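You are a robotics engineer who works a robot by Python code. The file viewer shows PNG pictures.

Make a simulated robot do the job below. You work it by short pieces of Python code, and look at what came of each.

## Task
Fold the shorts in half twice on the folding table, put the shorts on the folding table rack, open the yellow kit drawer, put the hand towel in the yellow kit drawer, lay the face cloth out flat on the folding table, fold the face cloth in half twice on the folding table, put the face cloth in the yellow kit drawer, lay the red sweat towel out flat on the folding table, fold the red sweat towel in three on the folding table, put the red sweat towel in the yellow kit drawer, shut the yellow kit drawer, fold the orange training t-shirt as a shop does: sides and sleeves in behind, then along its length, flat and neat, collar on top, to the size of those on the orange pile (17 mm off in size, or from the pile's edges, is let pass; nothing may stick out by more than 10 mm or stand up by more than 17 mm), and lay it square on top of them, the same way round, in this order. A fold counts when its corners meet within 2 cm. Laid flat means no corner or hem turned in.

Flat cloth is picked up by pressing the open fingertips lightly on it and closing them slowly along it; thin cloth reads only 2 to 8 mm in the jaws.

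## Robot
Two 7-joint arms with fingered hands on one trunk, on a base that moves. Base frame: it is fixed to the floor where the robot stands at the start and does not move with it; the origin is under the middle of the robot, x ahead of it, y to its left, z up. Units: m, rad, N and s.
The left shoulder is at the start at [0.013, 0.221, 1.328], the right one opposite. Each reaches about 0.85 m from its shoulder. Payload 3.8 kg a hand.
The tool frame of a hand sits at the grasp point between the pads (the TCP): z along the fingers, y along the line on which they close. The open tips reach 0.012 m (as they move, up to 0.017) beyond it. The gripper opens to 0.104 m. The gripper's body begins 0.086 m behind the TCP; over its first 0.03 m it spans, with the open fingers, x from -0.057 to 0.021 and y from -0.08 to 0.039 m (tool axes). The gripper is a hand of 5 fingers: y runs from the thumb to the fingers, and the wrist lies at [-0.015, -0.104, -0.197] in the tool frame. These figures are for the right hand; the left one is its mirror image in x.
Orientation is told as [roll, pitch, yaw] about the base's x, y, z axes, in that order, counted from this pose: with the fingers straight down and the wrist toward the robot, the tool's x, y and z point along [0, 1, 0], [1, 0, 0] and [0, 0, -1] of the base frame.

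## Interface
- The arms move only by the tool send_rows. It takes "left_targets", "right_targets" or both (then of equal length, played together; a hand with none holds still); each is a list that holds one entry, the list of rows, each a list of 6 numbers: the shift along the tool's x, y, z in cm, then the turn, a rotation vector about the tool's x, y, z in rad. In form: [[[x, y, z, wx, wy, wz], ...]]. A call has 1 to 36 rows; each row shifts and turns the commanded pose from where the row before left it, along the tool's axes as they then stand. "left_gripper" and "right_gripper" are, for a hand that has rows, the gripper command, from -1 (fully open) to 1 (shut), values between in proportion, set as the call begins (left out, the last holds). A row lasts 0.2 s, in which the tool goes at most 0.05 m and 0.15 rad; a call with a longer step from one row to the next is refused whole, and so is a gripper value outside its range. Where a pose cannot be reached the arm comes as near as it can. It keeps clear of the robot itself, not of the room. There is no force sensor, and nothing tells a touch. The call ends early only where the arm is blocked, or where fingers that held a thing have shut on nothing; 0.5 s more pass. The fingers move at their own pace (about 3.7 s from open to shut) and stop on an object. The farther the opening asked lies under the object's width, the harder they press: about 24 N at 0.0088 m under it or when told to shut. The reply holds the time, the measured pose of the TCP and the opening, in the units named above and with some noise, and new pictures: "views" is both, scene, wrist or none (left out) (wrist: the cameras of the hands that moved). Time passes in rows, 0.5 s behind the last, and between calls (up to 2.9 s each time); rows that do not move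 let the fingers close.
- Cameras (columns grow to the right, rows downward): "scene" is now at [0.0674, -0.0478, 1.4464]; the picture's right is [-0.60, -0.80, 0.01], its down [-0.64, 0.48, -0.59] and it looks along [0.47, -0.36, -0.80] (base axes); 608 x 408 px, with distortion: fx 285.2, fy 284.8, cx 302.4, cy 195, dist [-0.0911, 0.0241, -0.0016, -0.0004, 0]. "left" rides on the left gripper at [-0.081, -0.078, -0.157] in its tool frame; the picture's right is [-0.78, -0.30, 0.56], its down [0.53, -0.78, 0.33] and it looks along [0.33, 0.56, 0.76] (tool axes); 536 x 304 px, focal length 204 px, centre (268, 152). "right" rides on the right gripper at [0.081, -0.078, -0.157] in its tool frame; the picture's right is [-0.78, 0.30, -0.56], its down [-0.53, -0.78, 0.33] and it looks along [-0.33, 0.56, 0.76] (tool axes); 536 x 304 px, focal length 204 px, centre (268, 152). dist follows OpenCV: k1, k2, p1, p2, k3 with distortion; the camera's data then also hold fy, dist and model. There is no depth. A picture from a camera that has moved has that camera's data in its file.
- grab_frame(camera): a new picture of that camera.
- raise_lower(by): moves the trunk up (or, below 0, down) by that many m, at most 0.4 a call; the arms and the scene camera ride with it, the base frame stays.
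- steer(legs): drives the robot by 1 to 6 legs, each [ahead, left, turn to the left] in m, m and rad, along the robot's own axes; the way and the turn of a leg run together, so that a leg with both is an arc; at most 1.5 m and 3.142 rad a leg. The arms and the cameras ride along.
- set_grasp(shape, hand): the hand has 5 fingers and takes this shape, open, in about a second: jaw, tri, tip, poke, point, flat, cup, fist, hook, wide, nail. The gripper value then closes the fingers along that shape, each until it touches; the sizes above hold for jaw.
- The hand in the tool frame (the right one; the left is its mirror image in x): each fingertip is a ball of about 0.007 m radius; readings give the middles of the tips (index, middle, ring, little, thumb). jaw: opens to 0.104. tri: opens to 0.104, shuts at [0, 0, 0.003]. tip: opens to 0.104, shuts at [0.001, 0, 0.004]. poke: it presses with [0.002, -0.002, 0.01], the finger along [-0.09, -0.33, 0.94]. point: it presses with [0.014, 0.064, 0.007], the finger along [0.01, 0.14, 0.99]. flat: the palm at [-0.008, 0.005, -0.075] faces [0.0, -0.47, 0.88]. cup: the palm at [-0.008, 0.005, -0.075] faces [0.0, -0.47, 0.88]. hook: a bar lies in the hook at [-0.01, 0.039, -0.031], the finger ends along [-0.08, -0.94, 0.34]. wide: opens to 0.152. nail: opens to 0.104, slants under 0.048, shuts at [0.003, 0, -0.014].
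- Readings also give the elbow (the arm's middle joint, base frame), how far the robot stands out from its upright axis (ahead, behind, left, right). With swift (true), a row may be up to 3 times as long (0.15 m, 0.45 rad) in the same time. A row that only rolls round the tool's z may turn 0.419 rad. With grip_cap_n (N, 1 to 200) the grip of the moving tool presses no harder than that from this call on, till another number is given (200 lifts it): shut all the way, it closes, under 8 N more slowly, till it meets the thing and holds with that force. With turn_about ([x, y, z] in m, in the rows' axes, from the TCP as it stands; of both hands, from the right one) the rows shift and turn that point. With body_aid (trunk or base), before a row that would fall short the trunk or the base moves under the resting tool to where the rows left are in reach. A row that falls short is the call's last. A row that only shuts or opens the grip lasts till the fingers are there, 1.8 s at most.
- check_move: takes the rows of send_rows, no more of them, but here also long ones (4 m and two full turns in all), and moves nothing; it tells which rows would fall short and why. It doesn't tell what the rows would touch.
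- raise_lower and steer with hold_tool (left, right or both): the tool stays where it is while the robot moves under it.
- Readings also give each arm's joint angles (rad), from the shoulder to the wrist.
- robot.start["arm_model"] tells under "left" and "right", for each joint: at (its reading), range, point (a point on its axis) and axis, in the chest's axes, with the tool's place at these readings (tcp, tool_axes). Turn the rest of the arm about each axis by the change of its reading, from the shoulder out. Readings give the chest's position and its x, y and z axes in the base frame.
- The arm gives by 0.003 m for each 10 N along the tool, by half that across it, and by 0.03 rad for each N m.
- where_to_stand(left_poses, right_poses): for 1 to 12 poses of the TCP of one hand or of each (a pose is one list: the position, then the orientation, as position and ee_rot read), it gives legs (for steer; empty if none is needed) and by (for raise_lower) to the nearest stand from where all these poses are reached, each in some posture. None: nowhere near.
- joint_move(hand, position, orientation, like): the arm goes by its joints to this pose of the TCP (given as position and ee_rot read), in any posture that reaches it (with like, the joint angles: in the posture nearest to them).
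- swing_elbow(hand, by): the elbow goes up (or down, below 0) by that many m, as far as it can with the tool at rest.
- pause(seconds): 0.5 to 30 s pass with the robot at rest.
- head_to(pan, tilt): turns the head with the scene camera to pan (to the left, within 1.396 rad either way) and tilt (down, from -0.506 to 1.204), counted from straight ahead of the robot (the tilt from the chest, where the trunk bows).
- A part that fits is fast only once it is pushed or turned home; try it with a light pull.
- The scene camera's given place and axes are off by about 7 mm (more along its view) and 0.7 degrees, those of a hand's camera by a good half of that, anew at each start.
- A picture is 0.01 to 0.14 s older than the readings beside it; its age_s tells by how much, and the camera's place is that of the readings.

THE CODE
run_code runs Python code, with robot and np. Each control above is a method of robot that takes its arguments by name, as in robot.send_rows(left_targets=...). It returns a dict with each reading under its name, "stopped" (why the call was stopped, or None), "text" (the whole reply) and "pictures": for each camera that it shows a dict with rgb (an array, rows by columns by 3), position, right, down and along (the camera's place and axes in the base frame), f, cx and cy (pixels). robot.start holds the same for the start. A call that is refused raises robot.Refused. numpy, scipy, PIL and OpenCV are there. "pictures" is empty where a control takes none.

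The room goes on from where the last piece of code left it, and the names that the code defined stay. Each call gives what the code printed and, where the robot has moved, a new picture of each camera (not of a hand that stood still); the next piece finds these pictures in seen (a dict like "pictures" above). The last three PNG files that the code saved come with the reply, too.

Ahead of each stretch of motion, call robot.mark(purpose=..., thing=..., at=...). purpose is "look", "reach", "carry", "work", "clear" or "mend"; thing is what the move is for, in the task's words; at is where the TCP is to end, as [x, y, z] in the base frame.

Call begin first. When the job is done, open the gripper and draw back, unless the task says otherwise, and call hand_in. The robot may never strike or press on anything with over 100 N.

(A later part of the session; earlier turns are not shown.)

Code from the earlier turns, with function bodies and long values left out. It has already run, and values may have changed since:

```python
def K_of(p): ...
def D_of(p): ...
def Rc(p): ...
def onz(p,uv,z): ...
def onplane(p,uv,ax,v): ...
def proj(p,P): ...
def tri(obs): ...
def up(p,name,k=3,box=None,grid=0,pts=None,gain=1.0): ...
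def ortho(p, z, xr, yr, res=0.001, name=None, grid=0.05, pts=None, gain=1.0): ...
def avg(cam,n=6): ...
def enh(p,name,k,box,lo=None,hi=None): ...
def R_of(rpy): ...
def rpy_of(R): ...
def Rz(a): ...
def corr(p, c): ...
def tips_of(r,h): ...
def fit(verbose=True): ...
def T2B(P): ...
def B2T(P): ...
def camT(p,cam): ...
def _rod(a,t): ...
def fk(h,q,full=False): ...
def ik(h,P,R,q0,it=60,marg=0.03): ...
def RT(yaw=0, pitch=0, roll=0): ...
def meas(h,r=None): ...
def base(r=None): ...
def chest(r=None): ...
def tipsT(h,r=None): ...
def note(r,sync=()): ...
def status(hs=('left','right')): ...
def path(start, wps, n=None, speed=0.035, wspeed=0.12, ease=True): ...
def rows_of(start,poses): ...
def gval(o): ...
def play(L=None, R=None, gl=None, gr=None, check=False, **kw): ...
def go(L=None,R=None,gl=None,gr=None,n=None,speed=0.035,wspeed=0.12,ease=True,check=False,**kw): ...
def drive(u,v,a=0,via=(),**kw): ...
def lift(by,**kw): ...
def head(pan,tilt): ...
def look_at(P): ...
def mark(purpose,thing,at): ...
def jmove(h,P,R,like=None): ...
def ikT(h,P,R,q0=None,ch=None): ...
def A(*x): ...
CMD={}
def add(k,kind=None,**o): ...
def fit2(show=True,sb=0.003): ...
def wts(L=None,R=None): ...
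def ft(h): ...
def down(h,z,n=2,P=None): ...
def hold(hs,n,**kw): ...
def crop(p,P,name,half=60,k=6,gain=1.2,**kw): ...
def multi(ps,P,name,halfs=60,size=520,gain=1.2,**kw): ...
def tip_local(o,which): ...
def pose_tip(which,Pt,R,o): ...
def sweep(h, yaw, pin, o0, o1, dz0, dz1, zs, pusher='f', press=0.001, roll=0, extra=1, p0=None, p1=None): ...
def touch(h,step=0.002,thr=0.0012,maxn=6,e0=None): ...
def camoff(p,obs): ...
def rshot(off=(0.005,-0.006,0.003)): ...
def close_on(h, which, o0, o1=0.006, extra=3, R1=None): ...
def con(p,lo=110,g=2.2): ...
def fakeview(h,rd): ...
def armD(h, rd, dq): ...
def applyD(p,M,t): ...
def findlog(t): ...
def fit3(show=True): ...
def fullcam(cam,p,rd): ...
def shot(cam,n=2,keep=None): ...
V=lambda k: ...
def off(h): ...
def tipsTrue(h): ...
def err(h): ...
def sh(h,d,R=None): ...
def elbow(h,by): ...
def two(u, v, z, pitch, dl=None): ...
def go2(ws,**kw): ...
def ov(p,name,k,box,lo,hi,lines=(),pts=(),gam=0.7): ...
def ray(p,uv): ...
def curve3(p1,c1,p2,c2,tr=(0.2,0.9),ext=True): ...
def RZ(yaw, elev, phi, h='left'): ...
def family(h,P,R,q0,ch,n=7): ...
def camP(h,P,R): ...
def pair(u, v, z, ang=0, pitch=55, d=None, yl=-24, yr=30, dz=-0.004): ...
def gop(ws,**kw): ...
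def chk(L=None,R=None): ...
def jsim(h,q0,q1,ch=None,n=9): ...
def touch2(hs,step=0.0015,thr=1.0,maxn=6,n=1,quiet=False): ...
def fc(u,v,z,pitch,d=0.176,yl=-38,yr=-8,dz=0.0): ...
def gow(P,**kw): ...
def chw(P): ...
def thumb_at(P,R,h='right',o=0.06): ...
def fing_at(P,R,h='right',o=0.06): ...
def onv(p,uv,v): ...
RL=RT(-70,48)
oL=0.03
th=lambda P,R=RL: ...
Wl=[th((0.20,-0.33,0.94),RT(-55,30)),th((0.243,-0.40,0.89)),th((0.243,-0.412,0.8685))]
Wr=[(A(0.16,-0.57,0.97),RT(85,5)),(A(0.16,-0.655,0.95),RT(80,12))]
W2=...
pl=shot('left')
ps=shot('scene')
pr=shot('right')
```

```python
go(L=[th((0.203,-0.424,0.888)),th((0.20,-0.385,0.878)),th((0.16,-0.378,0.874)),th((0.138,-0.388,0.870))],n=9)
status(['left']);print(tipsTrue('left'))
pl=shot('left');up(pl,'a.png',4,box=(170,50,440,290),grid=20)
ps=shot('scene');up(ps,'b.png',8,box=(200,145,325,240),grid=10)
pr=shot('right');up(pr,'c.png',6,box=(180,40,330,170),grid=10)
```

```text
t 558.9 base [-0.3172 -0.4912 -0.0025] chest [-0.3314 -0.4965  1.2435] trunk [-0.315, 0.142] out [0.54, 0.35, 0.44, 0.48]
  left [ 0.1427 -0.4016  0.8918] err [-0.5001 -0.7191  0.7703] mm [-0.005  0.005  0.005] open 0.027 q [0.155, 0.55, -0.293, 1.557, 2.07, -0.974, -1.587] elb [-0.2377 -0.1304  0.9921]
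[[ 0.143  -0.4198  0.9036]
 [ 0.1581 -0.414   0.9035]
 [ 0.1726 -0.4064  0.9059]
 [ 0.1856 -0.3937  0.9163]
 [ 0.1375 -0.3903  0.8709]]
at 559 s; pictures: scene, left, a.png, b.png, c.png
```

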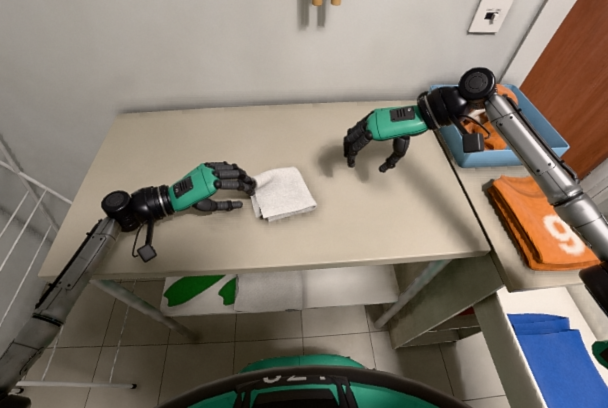

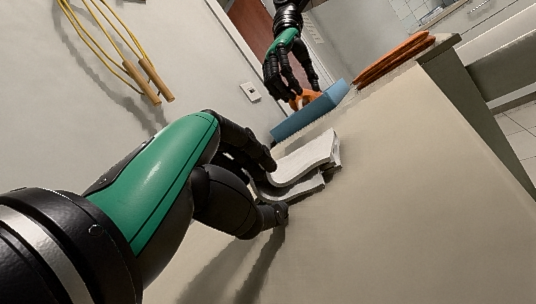

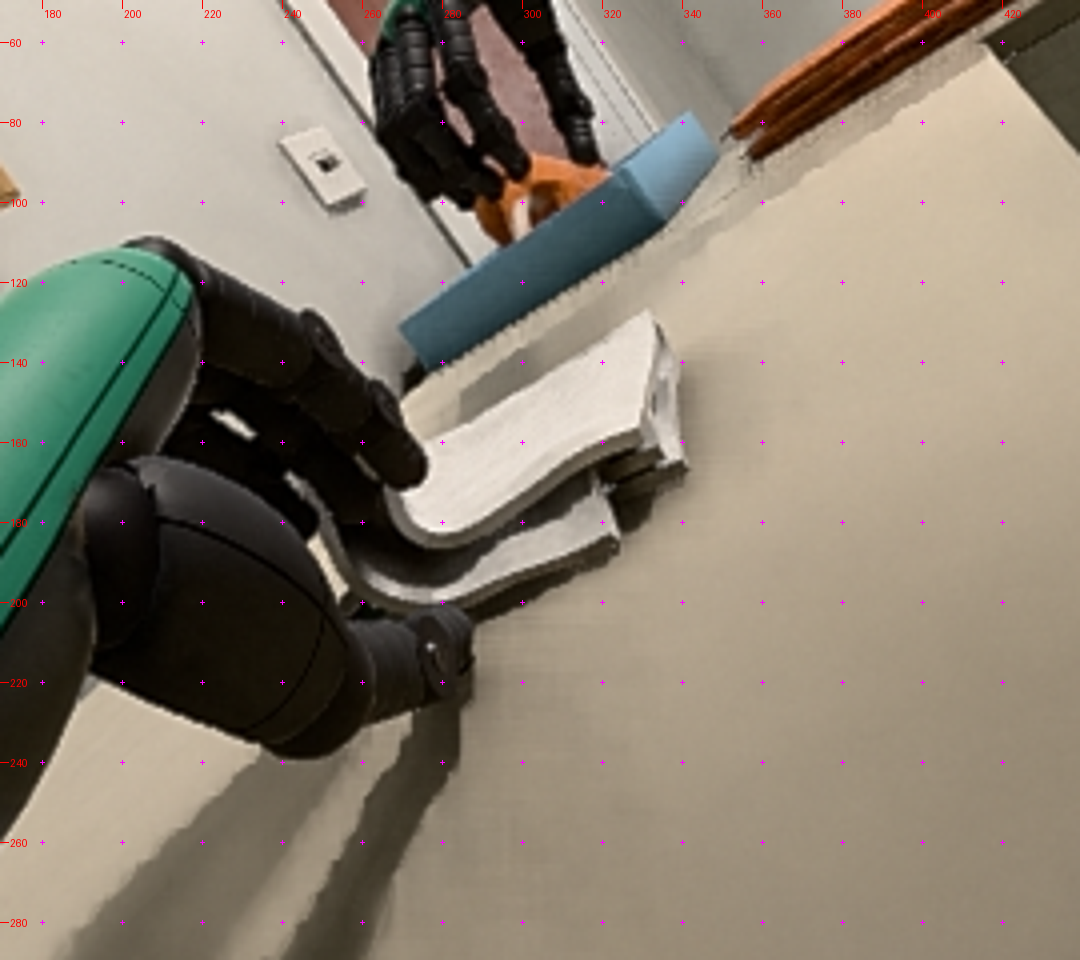

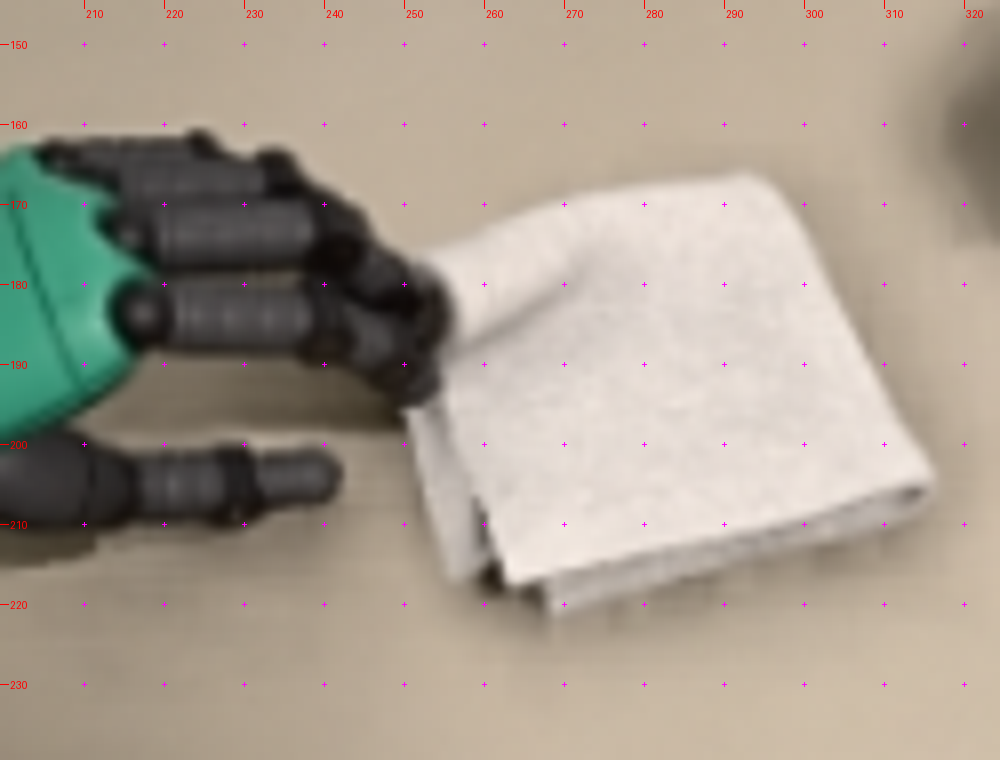

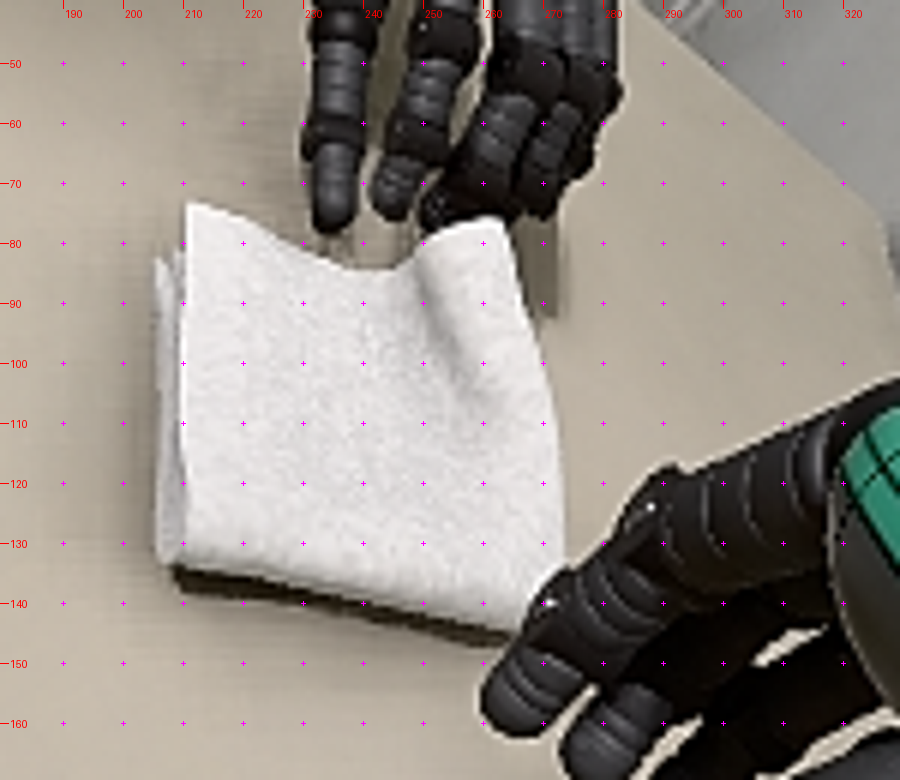

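```python
print('c3',tri([(pl,(324,185)),(ps,(256,216.5))]))
print('c4',tri([(pl,(329,157.5)),(ps,(262.7,217.3)),(pr,(210.7,73.3))]))
print('c1',tri([(pl,(341.5,166)),(ps,(268.3,221)),(pr,(205.5,82.5))]))
print('tube',tri([(ps,(251.5,177.5)),(pr,(263,76))]))
print('fold near',tri([(pl,(331,127.5)),(ps,(316,204)),(pr,(209,133))]))
print('fold far',tri([(ps,(296,167)),(pr,(270,144))]))
for uv in [(252,203),(250.5,196),(257,203),(255,193)]: print(onz(ps,uv,0.867),onz(ps,uv,0.877))
for uv in [(275,201),(290,199),(305,192)]: print('u3',onv(pl,uv,-0.412),onv(pl,uv,-0.418))
```

```text
c3 (array([ 0.1106, -0.4272,  0.8613]), [array([-1.6, -0.1]), array([0.2, 0.7])])
c4 (array([ 0.0972, -0.4426,  0.879 ]), [array([-0.9, -0.6]), array([-0.2,  0.4]), array([-0. ,  0.4])])
c1 (array([ 0.0966, -0.4518,  0.8636]), [array([-2. , -1.2]), array([-0.5,  0.7]), array([-0.4,  0.8])])
tube (array([ 0.1714, -0.4231,  0.9189]), [array([-0. , -0.2]), array([-0.2,  0. ])])
fold near (array([ 0.1237, -0.5556,  0.8784]), [array([1.2, 1. ]), array([1.1, 0.1]), array([ 1.8, -1.6])])
fold far (array([ 0.2283, -0.5176,  0.8764]), [array([0.2, 1.3]), array([ 1.8, -0.2])])
[ 0.1435 -0.418   0.867 ] [ 0.1364 -0.4197  0.877 ]
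[ 0.1625 -0.414   0.867 ] [ 0.155  -0.4157  0.877 ]
[ 0.1428 -0.4287  0.867 ] [ 0.1357 -0.4302  0.877 ]
[ 0.1701 -0.4235  0.867 ] [ 0.1624 -0.4251  0.877 ]
u3 [ 0.1596 -0.412   0.8693] [ 0.166  -0.418   0.8665]
u3 [ 0.1409 -0.412   0.866 ] [ 0.1464 -0.418   0.863 ]
u3 [ 0.1206 -0.412   0.8677] [ 0.1253 -0.418   0.8648]
at 559 s; pictures: none, as the robot has not moved
```

```python
RL=RT(-78,48)
th=lambda P,R=None: thumb_at(P,RL if R is None else R,'left',0.027)
go(L=[th((0.128,-0.388,0.888)),th((0.130,-0.402,0.888)),th((0.138,-0.406,0.8675))],n=7)
pl0=shot('left')
go(L=[th((0.141,-0.420,0.8672)),th((0.143,-0.428,0.872)),th((0.144,-0.433,0.886))],n=7)
status(['left']);print(tipsTrue('left'))
pl=shot('left');up(pl,'a.png',6,box=(220,110,380,260),grid=20)
ps=shot('scene');up(ps,'b.png',8,box=(200,145,325,240),grid=10)
pr=shot('right');up(pr,'c.png',6,box=(180,40,330,170),grid=10)
```

```text
t 562.5 base [-0.3172 -0.4912 -0.0025] chest [-0.3312 -0.4968  1.243 ] trunk [-0.315, 0.142] out [0.54, 0.35, 0.42, 0.48]
  left [ 0.1479 -0.4458  0.9061] err [ 0.515  -0.3762  0.2641] mm [-0.001  0.002  0.004] open 0.0288 q [0.307, 0.496, -0.403, 1.485, 2.035, -1.051, -1.548] elb [-0.2    -0.1468  0.994 ]
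[[ 0.1457 -0.4639  0.9177]
 [ 0.1614 -0.4603  0.9177]
 [ 0.1768 -0.4549  0.9202]
 [ 0.1915 -0.4442  0.9307]
 [ 0.1443 -0.4324  0.8846]]
at 563 s; pictures: scene, left, a.png, b.png, c.png
```

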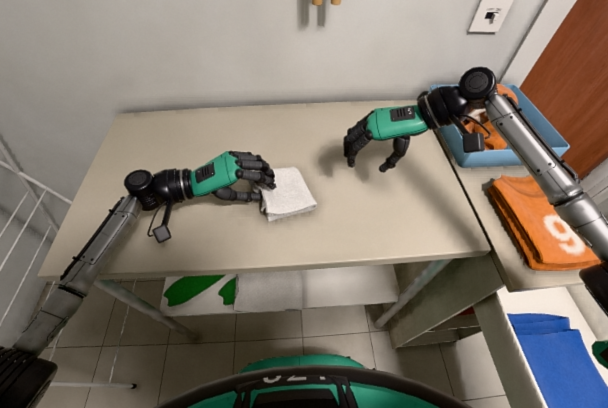

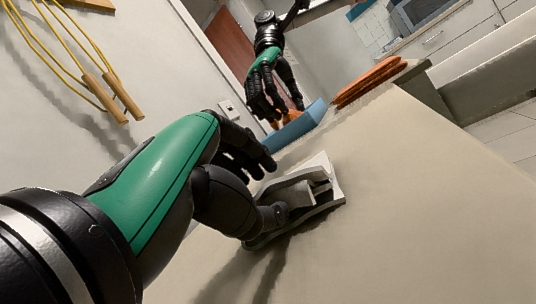

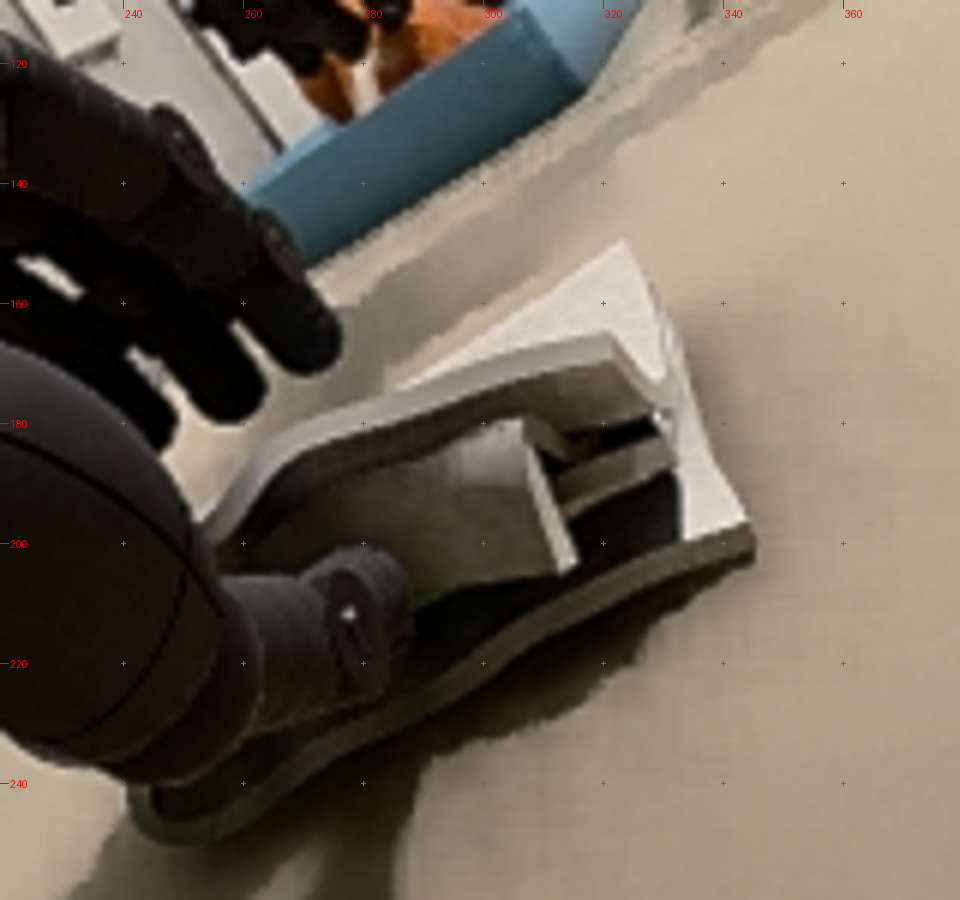

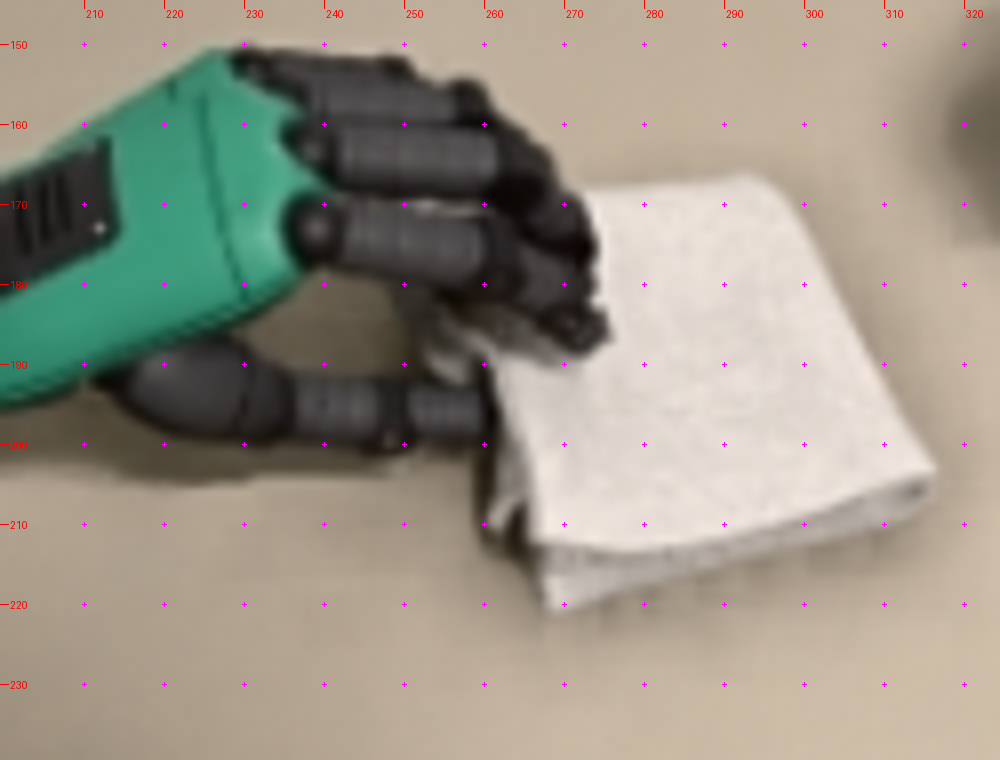

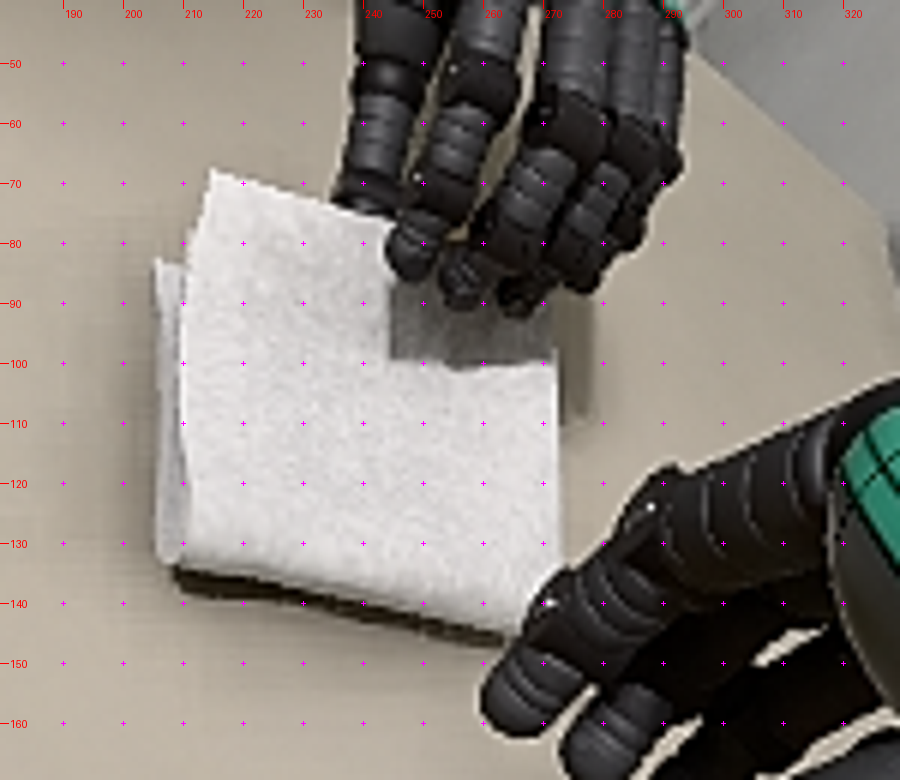

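```python
go(L=[th((0.143,-0.4315,0.898))],n=4)
status(['left']);print(tipsTrue('left'))
pl=shot('left');up(pl,'a.png',6,box=(220,120,380,280),grid=20,gain=1.4)
ps=shot('scene');up(ps,'b.png',8,box=(200,145,325,240),grid=10)
pr=shot('right');up(pr,'c.png',6,box=(180,40,330,170),grid=10)
```

```text
t 563.7 base [-0.3172 -0.4912 -0.0025] chest [-0.3313 -0.4968  1.243 ] trunk [-0.315, 0.142] out [0.54, 0.35, 0.43, 0.48]
  left [ 0.1462 -0.4444  0.9189] err [-0.0742 -0.482   1.0437] mm [-0.002  0.002  0.003] open 0.0288 q [0.304, 0.515, -0.394, 1.527, 2.032, -1.044, -1.511] elb [-0.2011 -0.1419  0.9959]
[[ 0.144  -0.4625  0.9305]
 [ 0.1597 -0.4589  0.9306]
 [ 0.1752 -0.4535  0.933 ]
 [ 0.1899 -0.4428  0.9435]
 [ 0.1427 -0.431   0.8974]]
at 564 s; pictures: scene, left, a.png, b.png, c.png
```

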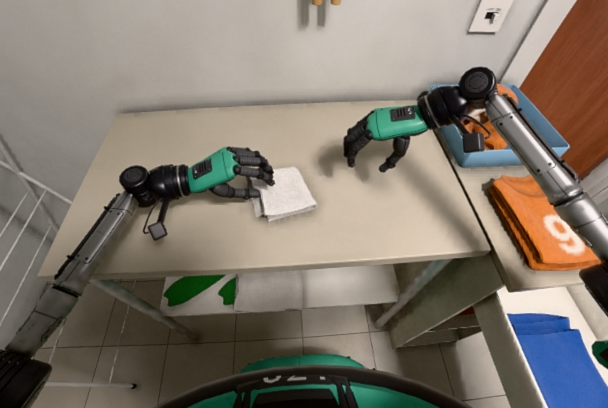

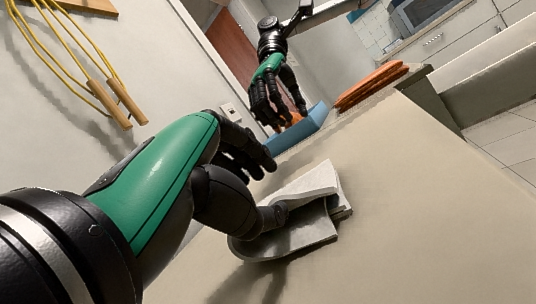

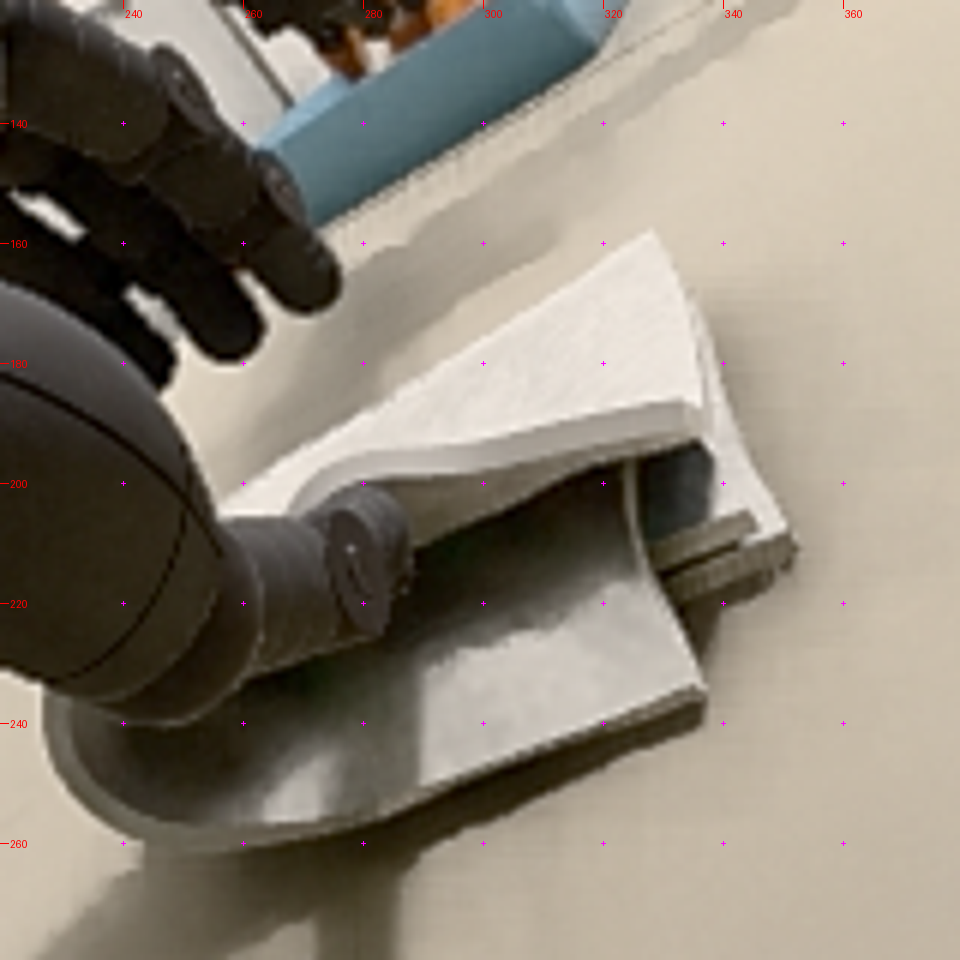

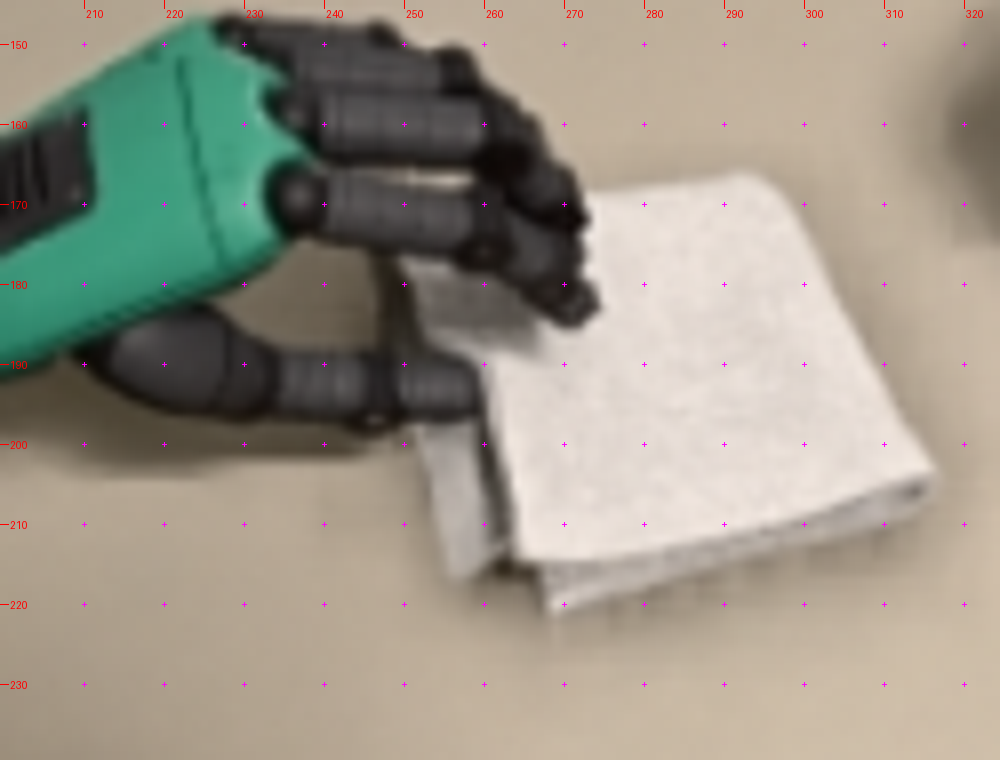

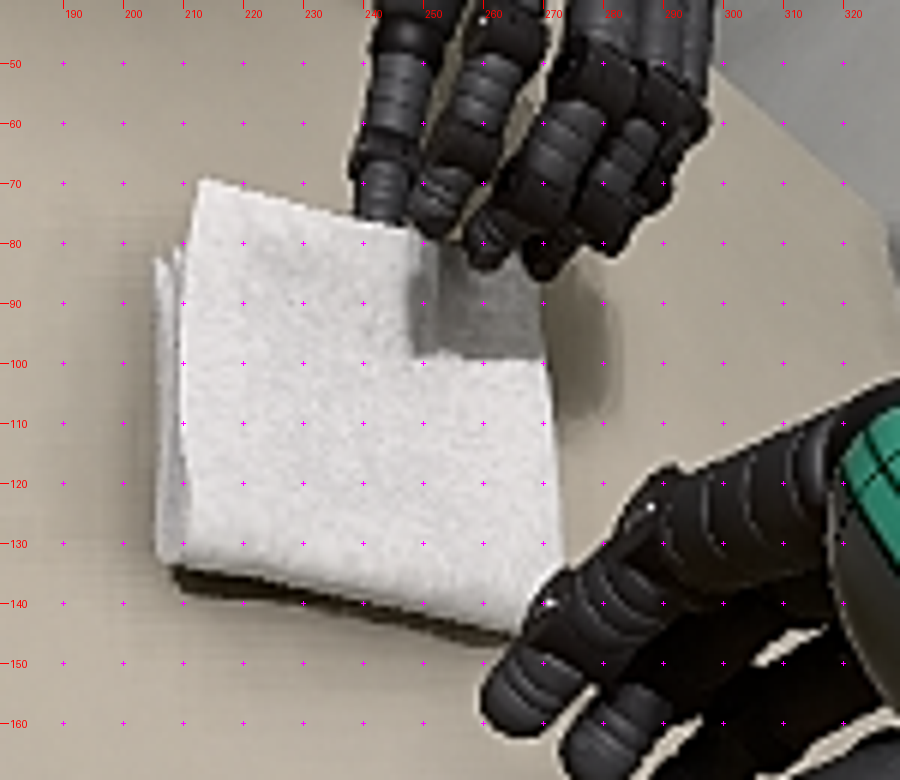

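```python
go(L=[th((0.141,-0.412,0.890)),th((0.140,-0.403,0.878)),th((0.141,-0.405,0.8672))],n=5)
go(L=[th((0.143,-0.4205,0.8675)),th((0.144,-0.425,0.877)),th((0.145,-0.431,0.8835)),th((0.146,-0.437,0.885))],n=7)
status(['left']);print(tipsTrue('left'))
pl=shot('left');up(pl,'a.png',6,box=(220,110,380,270),grid=20,gain=1.4)
ps=shot('scene');up(ps,'b.png',8,box=(200,145,325,240),grid=10)
pr=shot('right');up(pr,'c.png',6,box=(180,40,330,170),grid=10)
```

```text
t 567.0 base [-0.3172 -0.4912 -0.0025] chest [-0.3314 -0.4967  1.2435] trunk [-0.315, 0.142] out [0.54, 0.35, 0.42, 0.48]
  left [ 0.1499 -0.4501  0.9055] err [ 0.507  -0.6674  0.6569] mm [-0.002  0.003  0.002] open 0.0278 q [0.318, 0.485, -0.412, 1.471, 2.032, -1.047, -1.55] elb [-0.1974 -0.1495  0.994 ]
[[ 0.1477 -0.4682  0.9171]
 [ 0.1634 -0.4646  0.9171]
 [ 0.1788 -0.4592  0.9196]
 [ 0.1935 -0.4485  0.93  ]
 [ 0.1463 -0.4372  0.8841]]
at 567 s; pictures: scene, left, a.png, b.png, c.png
```

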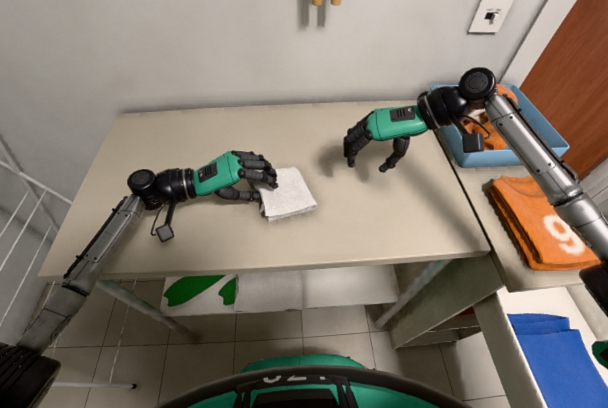

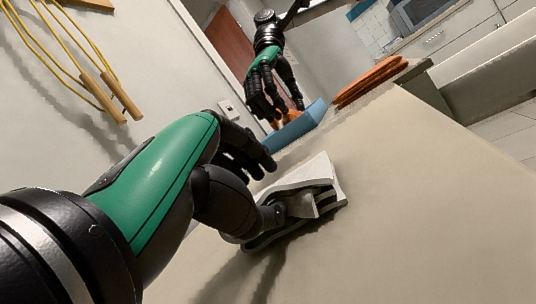

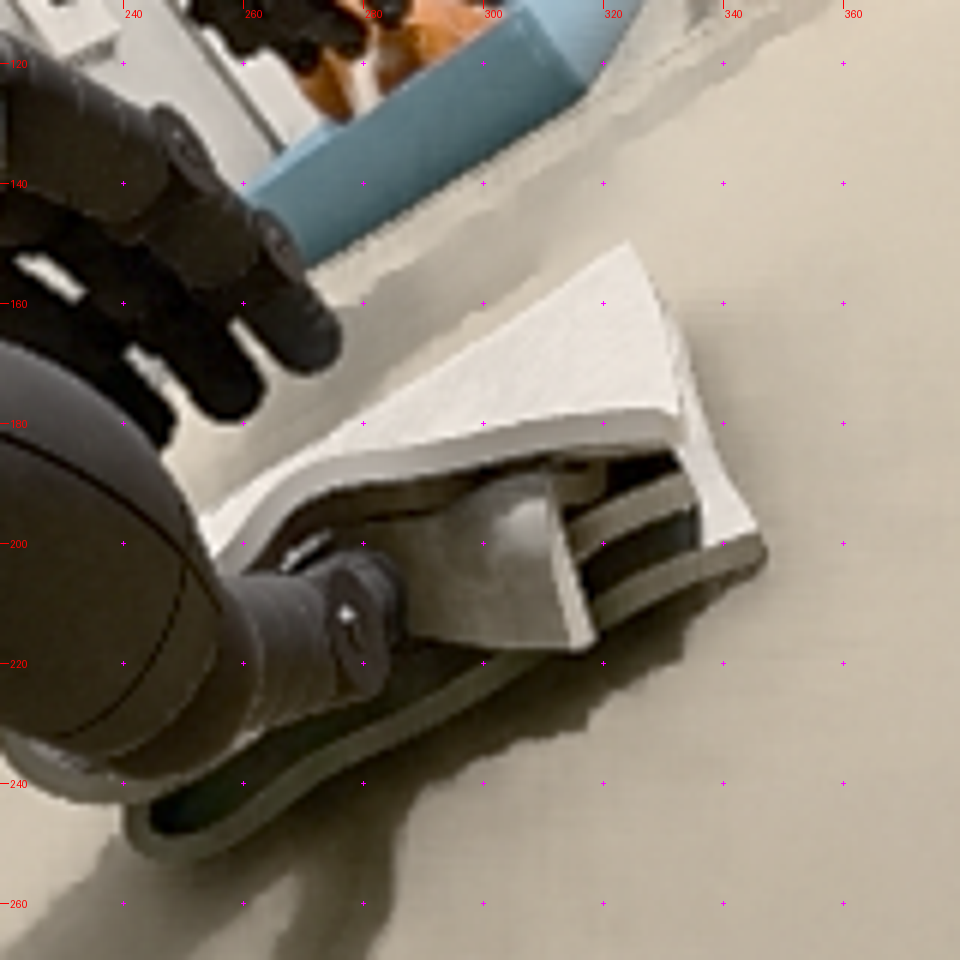

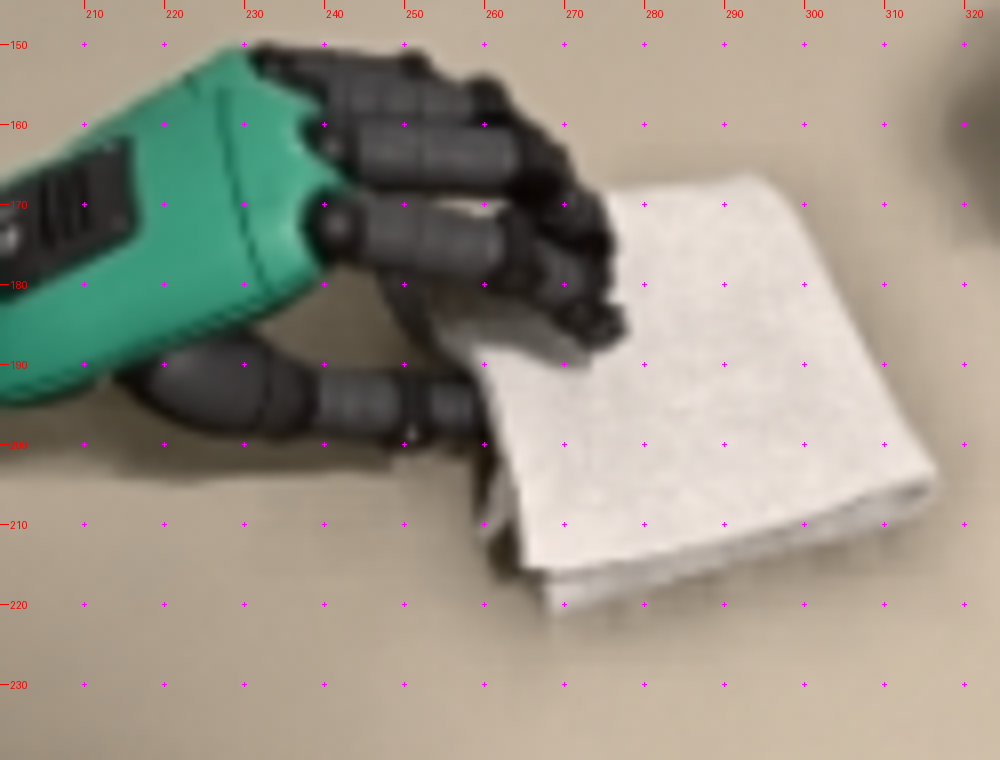

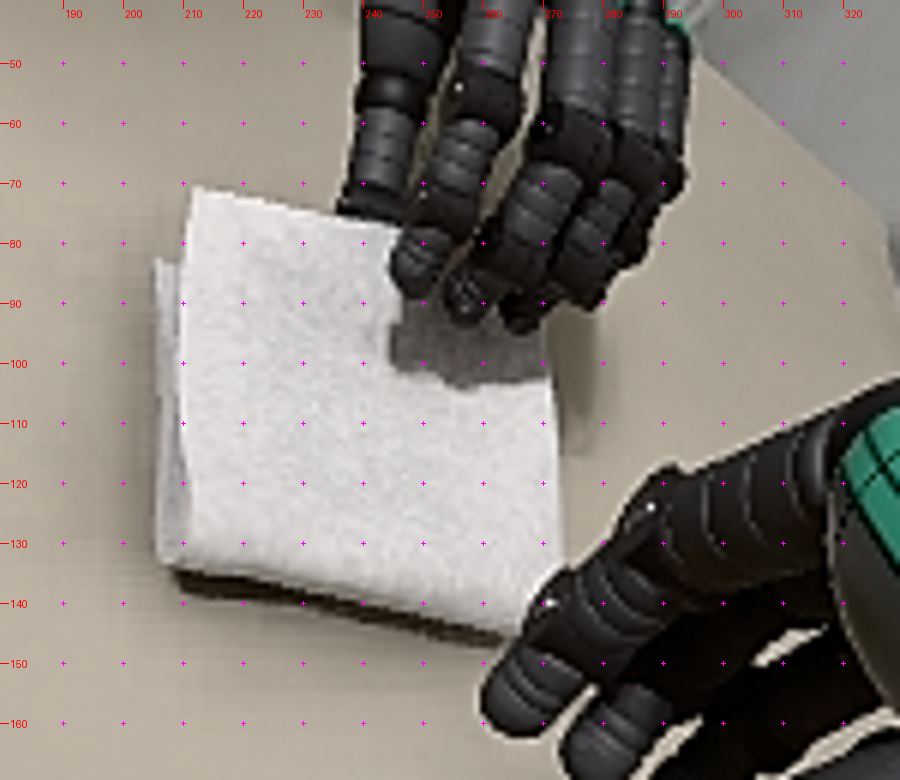

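```python
P,R=CMD['left']
go(L=[(P+A(0,0.004,0.002),R)],n=7,gl=1,ease=False)
status(['left']);print(tipsTrue('left'))
pl0=shot('left')
P,R=CMD['left']
go(L=[(P+A(0.001,-0.003,0.016),R)],n=3)
status(['left']);print(tipsTrue('left'))
pl=shot('left');up(pl,'a.png',6,box=(220,130,380,290),grid=20,gain=1.4)
ps=shot('scene');up(ps,'b.png',8,box=(200,145,325,240),grid=10)
pr=shot('right');up(pr,'c.png',6,box=(180,40,330,170),grid=10)
```

```text
t 570.1 base [-0.3172 -0.4912 -0.0025] chest [-0.3313 -0.4968  1.2435] trunk [-0.315, 0.142] out [0.54, 0.35, 0.42, 0.48]
  left [ 0.1499 -0.4453  0.9072] err [0.5161 0.1001 0.3569] mm [-0.002  0.003  0.002] open 0.0 q [0.314, 0.494, -0.405, 1.477, 2.037, -1.054, -1.548] elb [-0.1981 -0.1474  0.9949]
[[ 0.1445 -0.451   0.9052]
 [ 0.1629 -0.4482  0.9039]
 [ 0.1751 -0.439   0.905 ]
 [ 0.1891 -0.4283  0.9132]
 [ 0.1501 -0.4413  0.8953]]
t 571.0 base [-0.3172 -0.4912 -0.0025] chest [-0.3313 -0.4968  1.2435] trunk [-0.315, 0.142] out [0.54, 0.35, 0.43, 0.48]
  left [ 0.1514 -0.4485  0.923 ] err [ 0.995  -0.0972  0.1569] mm [-0.001  0.003  0.002] open 0.0 q [0.325, 0.506, -0.405, 1.518, 2.025, -1.04, -1.497] elb [-0.1956 -0.1448  0.997 ]
[[ 0.146  -0.4542  0.921 ]
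 [ 0.1644 -0.4514  0.9197]
 [ 0.1767 -0.4422  0.9208]
 [ 0.1907 -0.4315  0.929 ]
 [ 0.1517 -0.4445  0.9111]]
at 571 s; pictures: scene, left, a.png, b.png, c.png
```

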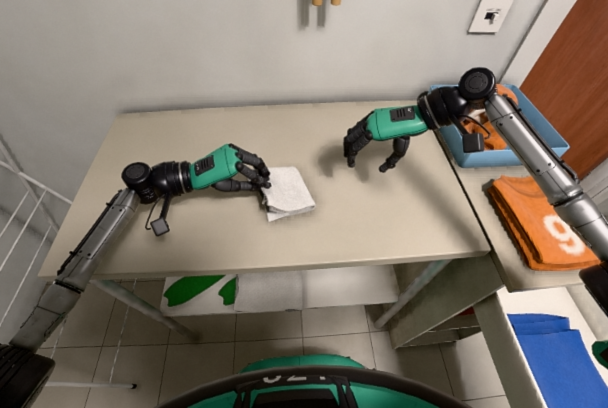

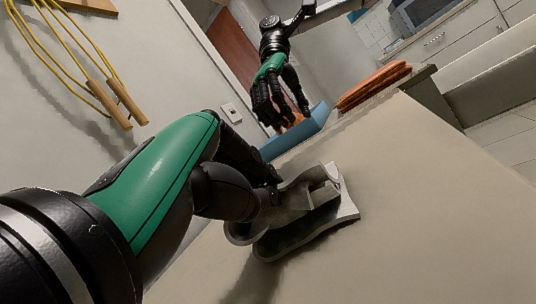

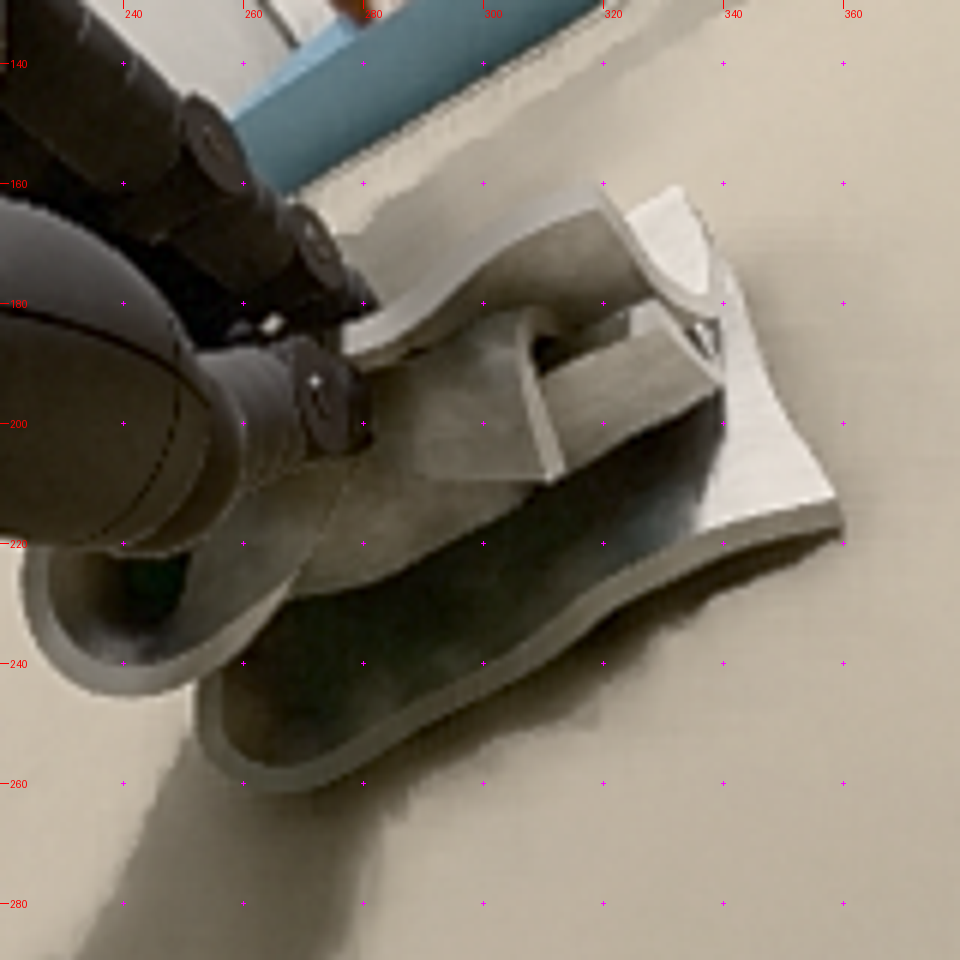

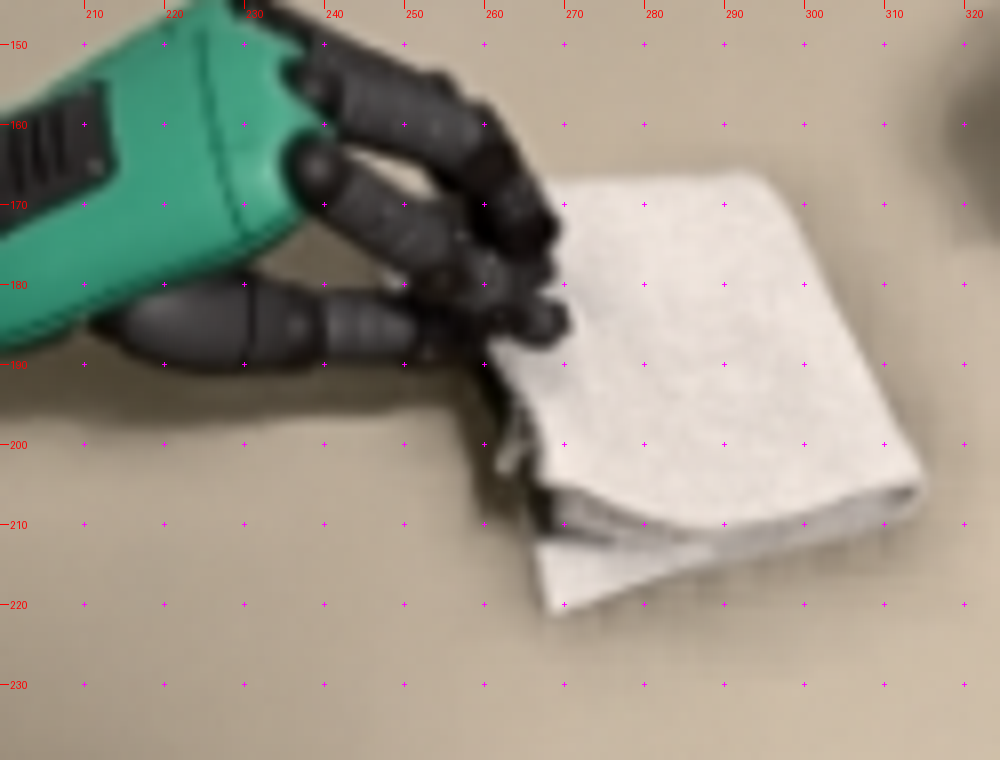

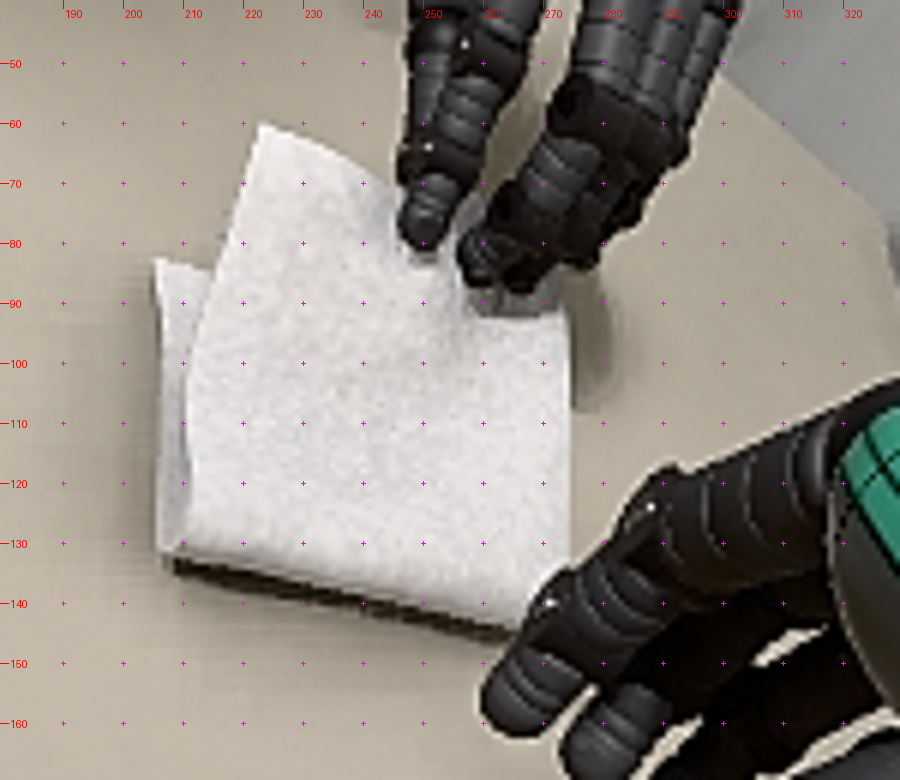

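```python
pl=shot('left',4);ps=shot('scene',4)
up(pl,'a.png',10,box=(265,150,370,240),grid=10,gain=1.5)
up(ps,'b.png',16,box=(250,180,300,228),grid=5,gain=1.3)
C={'c3':tri([(pl,(311.5,209.5)),(ps,(262.3,203.3))]),'c2':tri([(pl,(340,194)),(ps,(268.5,211.3))]),'c4':tri([(pl,(319,162)),(ps,(267.3,204.5)),(pr,(222.7,60))]),'c1':tri([(pl,(360,215)),(ps,(268.5,221)),(pr,(205.5,82.5))])}
for k,v in C.items(): print(k,v)
```

```text
c3 (array([ 0.1263, -0.4429,  0.8873]), [array([-0.6, -0.1]), array([0.1, 0.3])])
c2 (array([ 0.1039, -0.4557,  0.8857]), [array([-3.6, -0.4]), array([0.1, 1.5])])
c4 (array([ 0.1006, -0.4559,  0.9186]), [array([-0.8, -0.7]), array([-0.2,  0.4]), array([-0.1,  0.4])])
c1 (array([ 0.0968, -0.452 ,  0.8638]), [array([-1.9, -1.6]), array([-0.7,  0.6]), array([-0.3,  0.7])])
at 571 s; pictures: a.png, b.png
```

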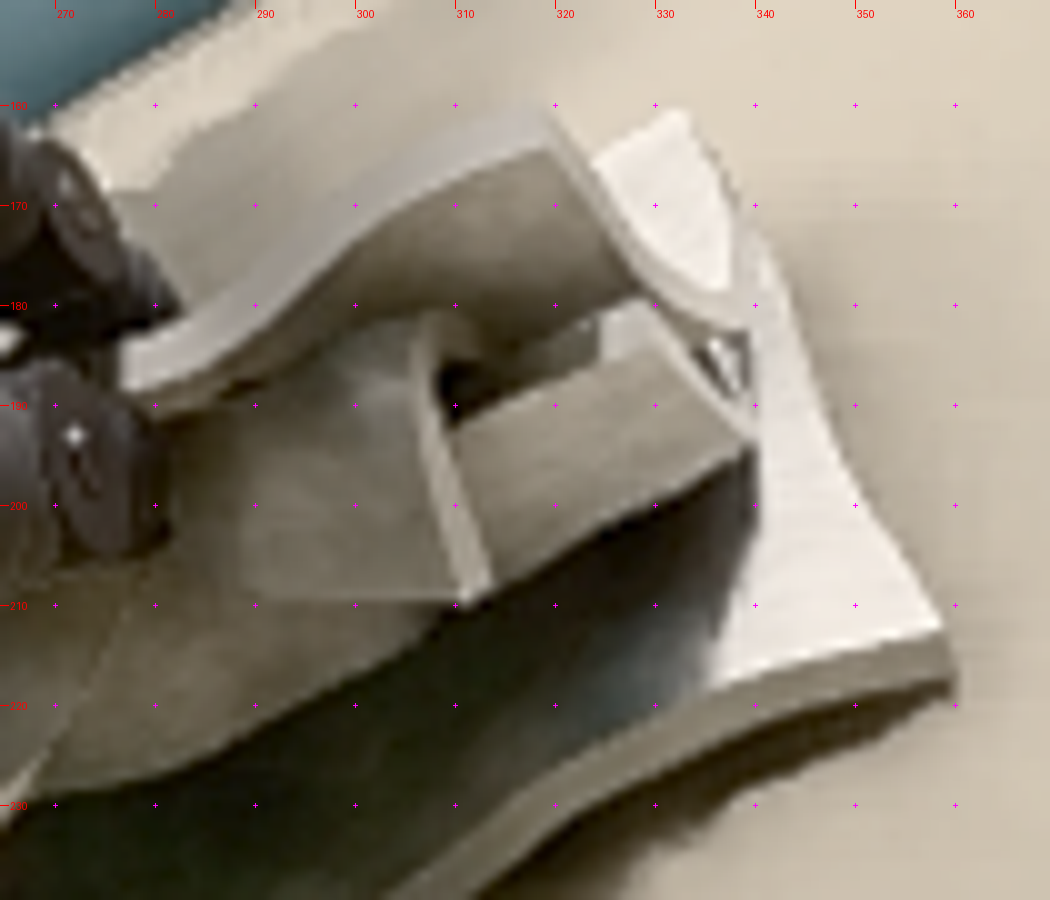

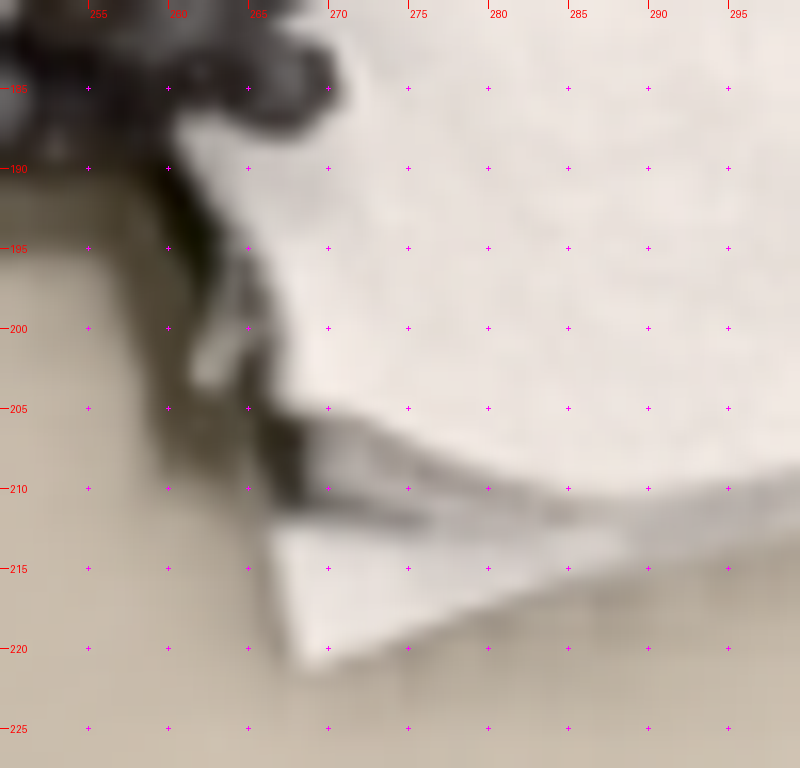

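```python
P,R=CMD['left']
T0=P+R@tip_local(0.0,'t')
R2=RT(-78,56)
go(L=[(T0+A(0,-0.004,0.008)-R2@tip_local(0.012,'t'),R2)],n=4,gl=gval(0.014),ease=False)
status(['left']);print(tipsTrue('left'))
pl=shot('left');up(pl,'a.png',6,box=(220,130,380,290),grid=20,gain=1.4)
ps=shot('scene');up(ps,'b.png',8,box=(200,145,325,240),grid=10)
```

```text
t 572.4 base [-0.3172 -0.4912 -0.0025] chest [-0.3313 -0.4968  1.2435] trunk [-0.315, 0.142] out [0.54, 0.35, 0.41, 0.48]
  left [ 0.1511 -0.4548  0.9367] err [ 0.2613 -0.1315  0.4704] mm [0.    0.006 0.003] open 0.016 q [0.295, 0.438, -0.347, 1.477, 2.117, -1.089, -1.592] elb [-0.2004 -0.161   0.987 ]
[[ 0.1468 -0.4671  0.9441]
 [ 0.1638 -0.4634  0.944 ]
 [ 0.1785 -0.4576  0.9463]
 [ 0.1917 -0.4458  0.9552]
 [ 0.1496 -0.4493  0.9195]]
at 572 s; pictures: scene, left, a.png, b.png
```

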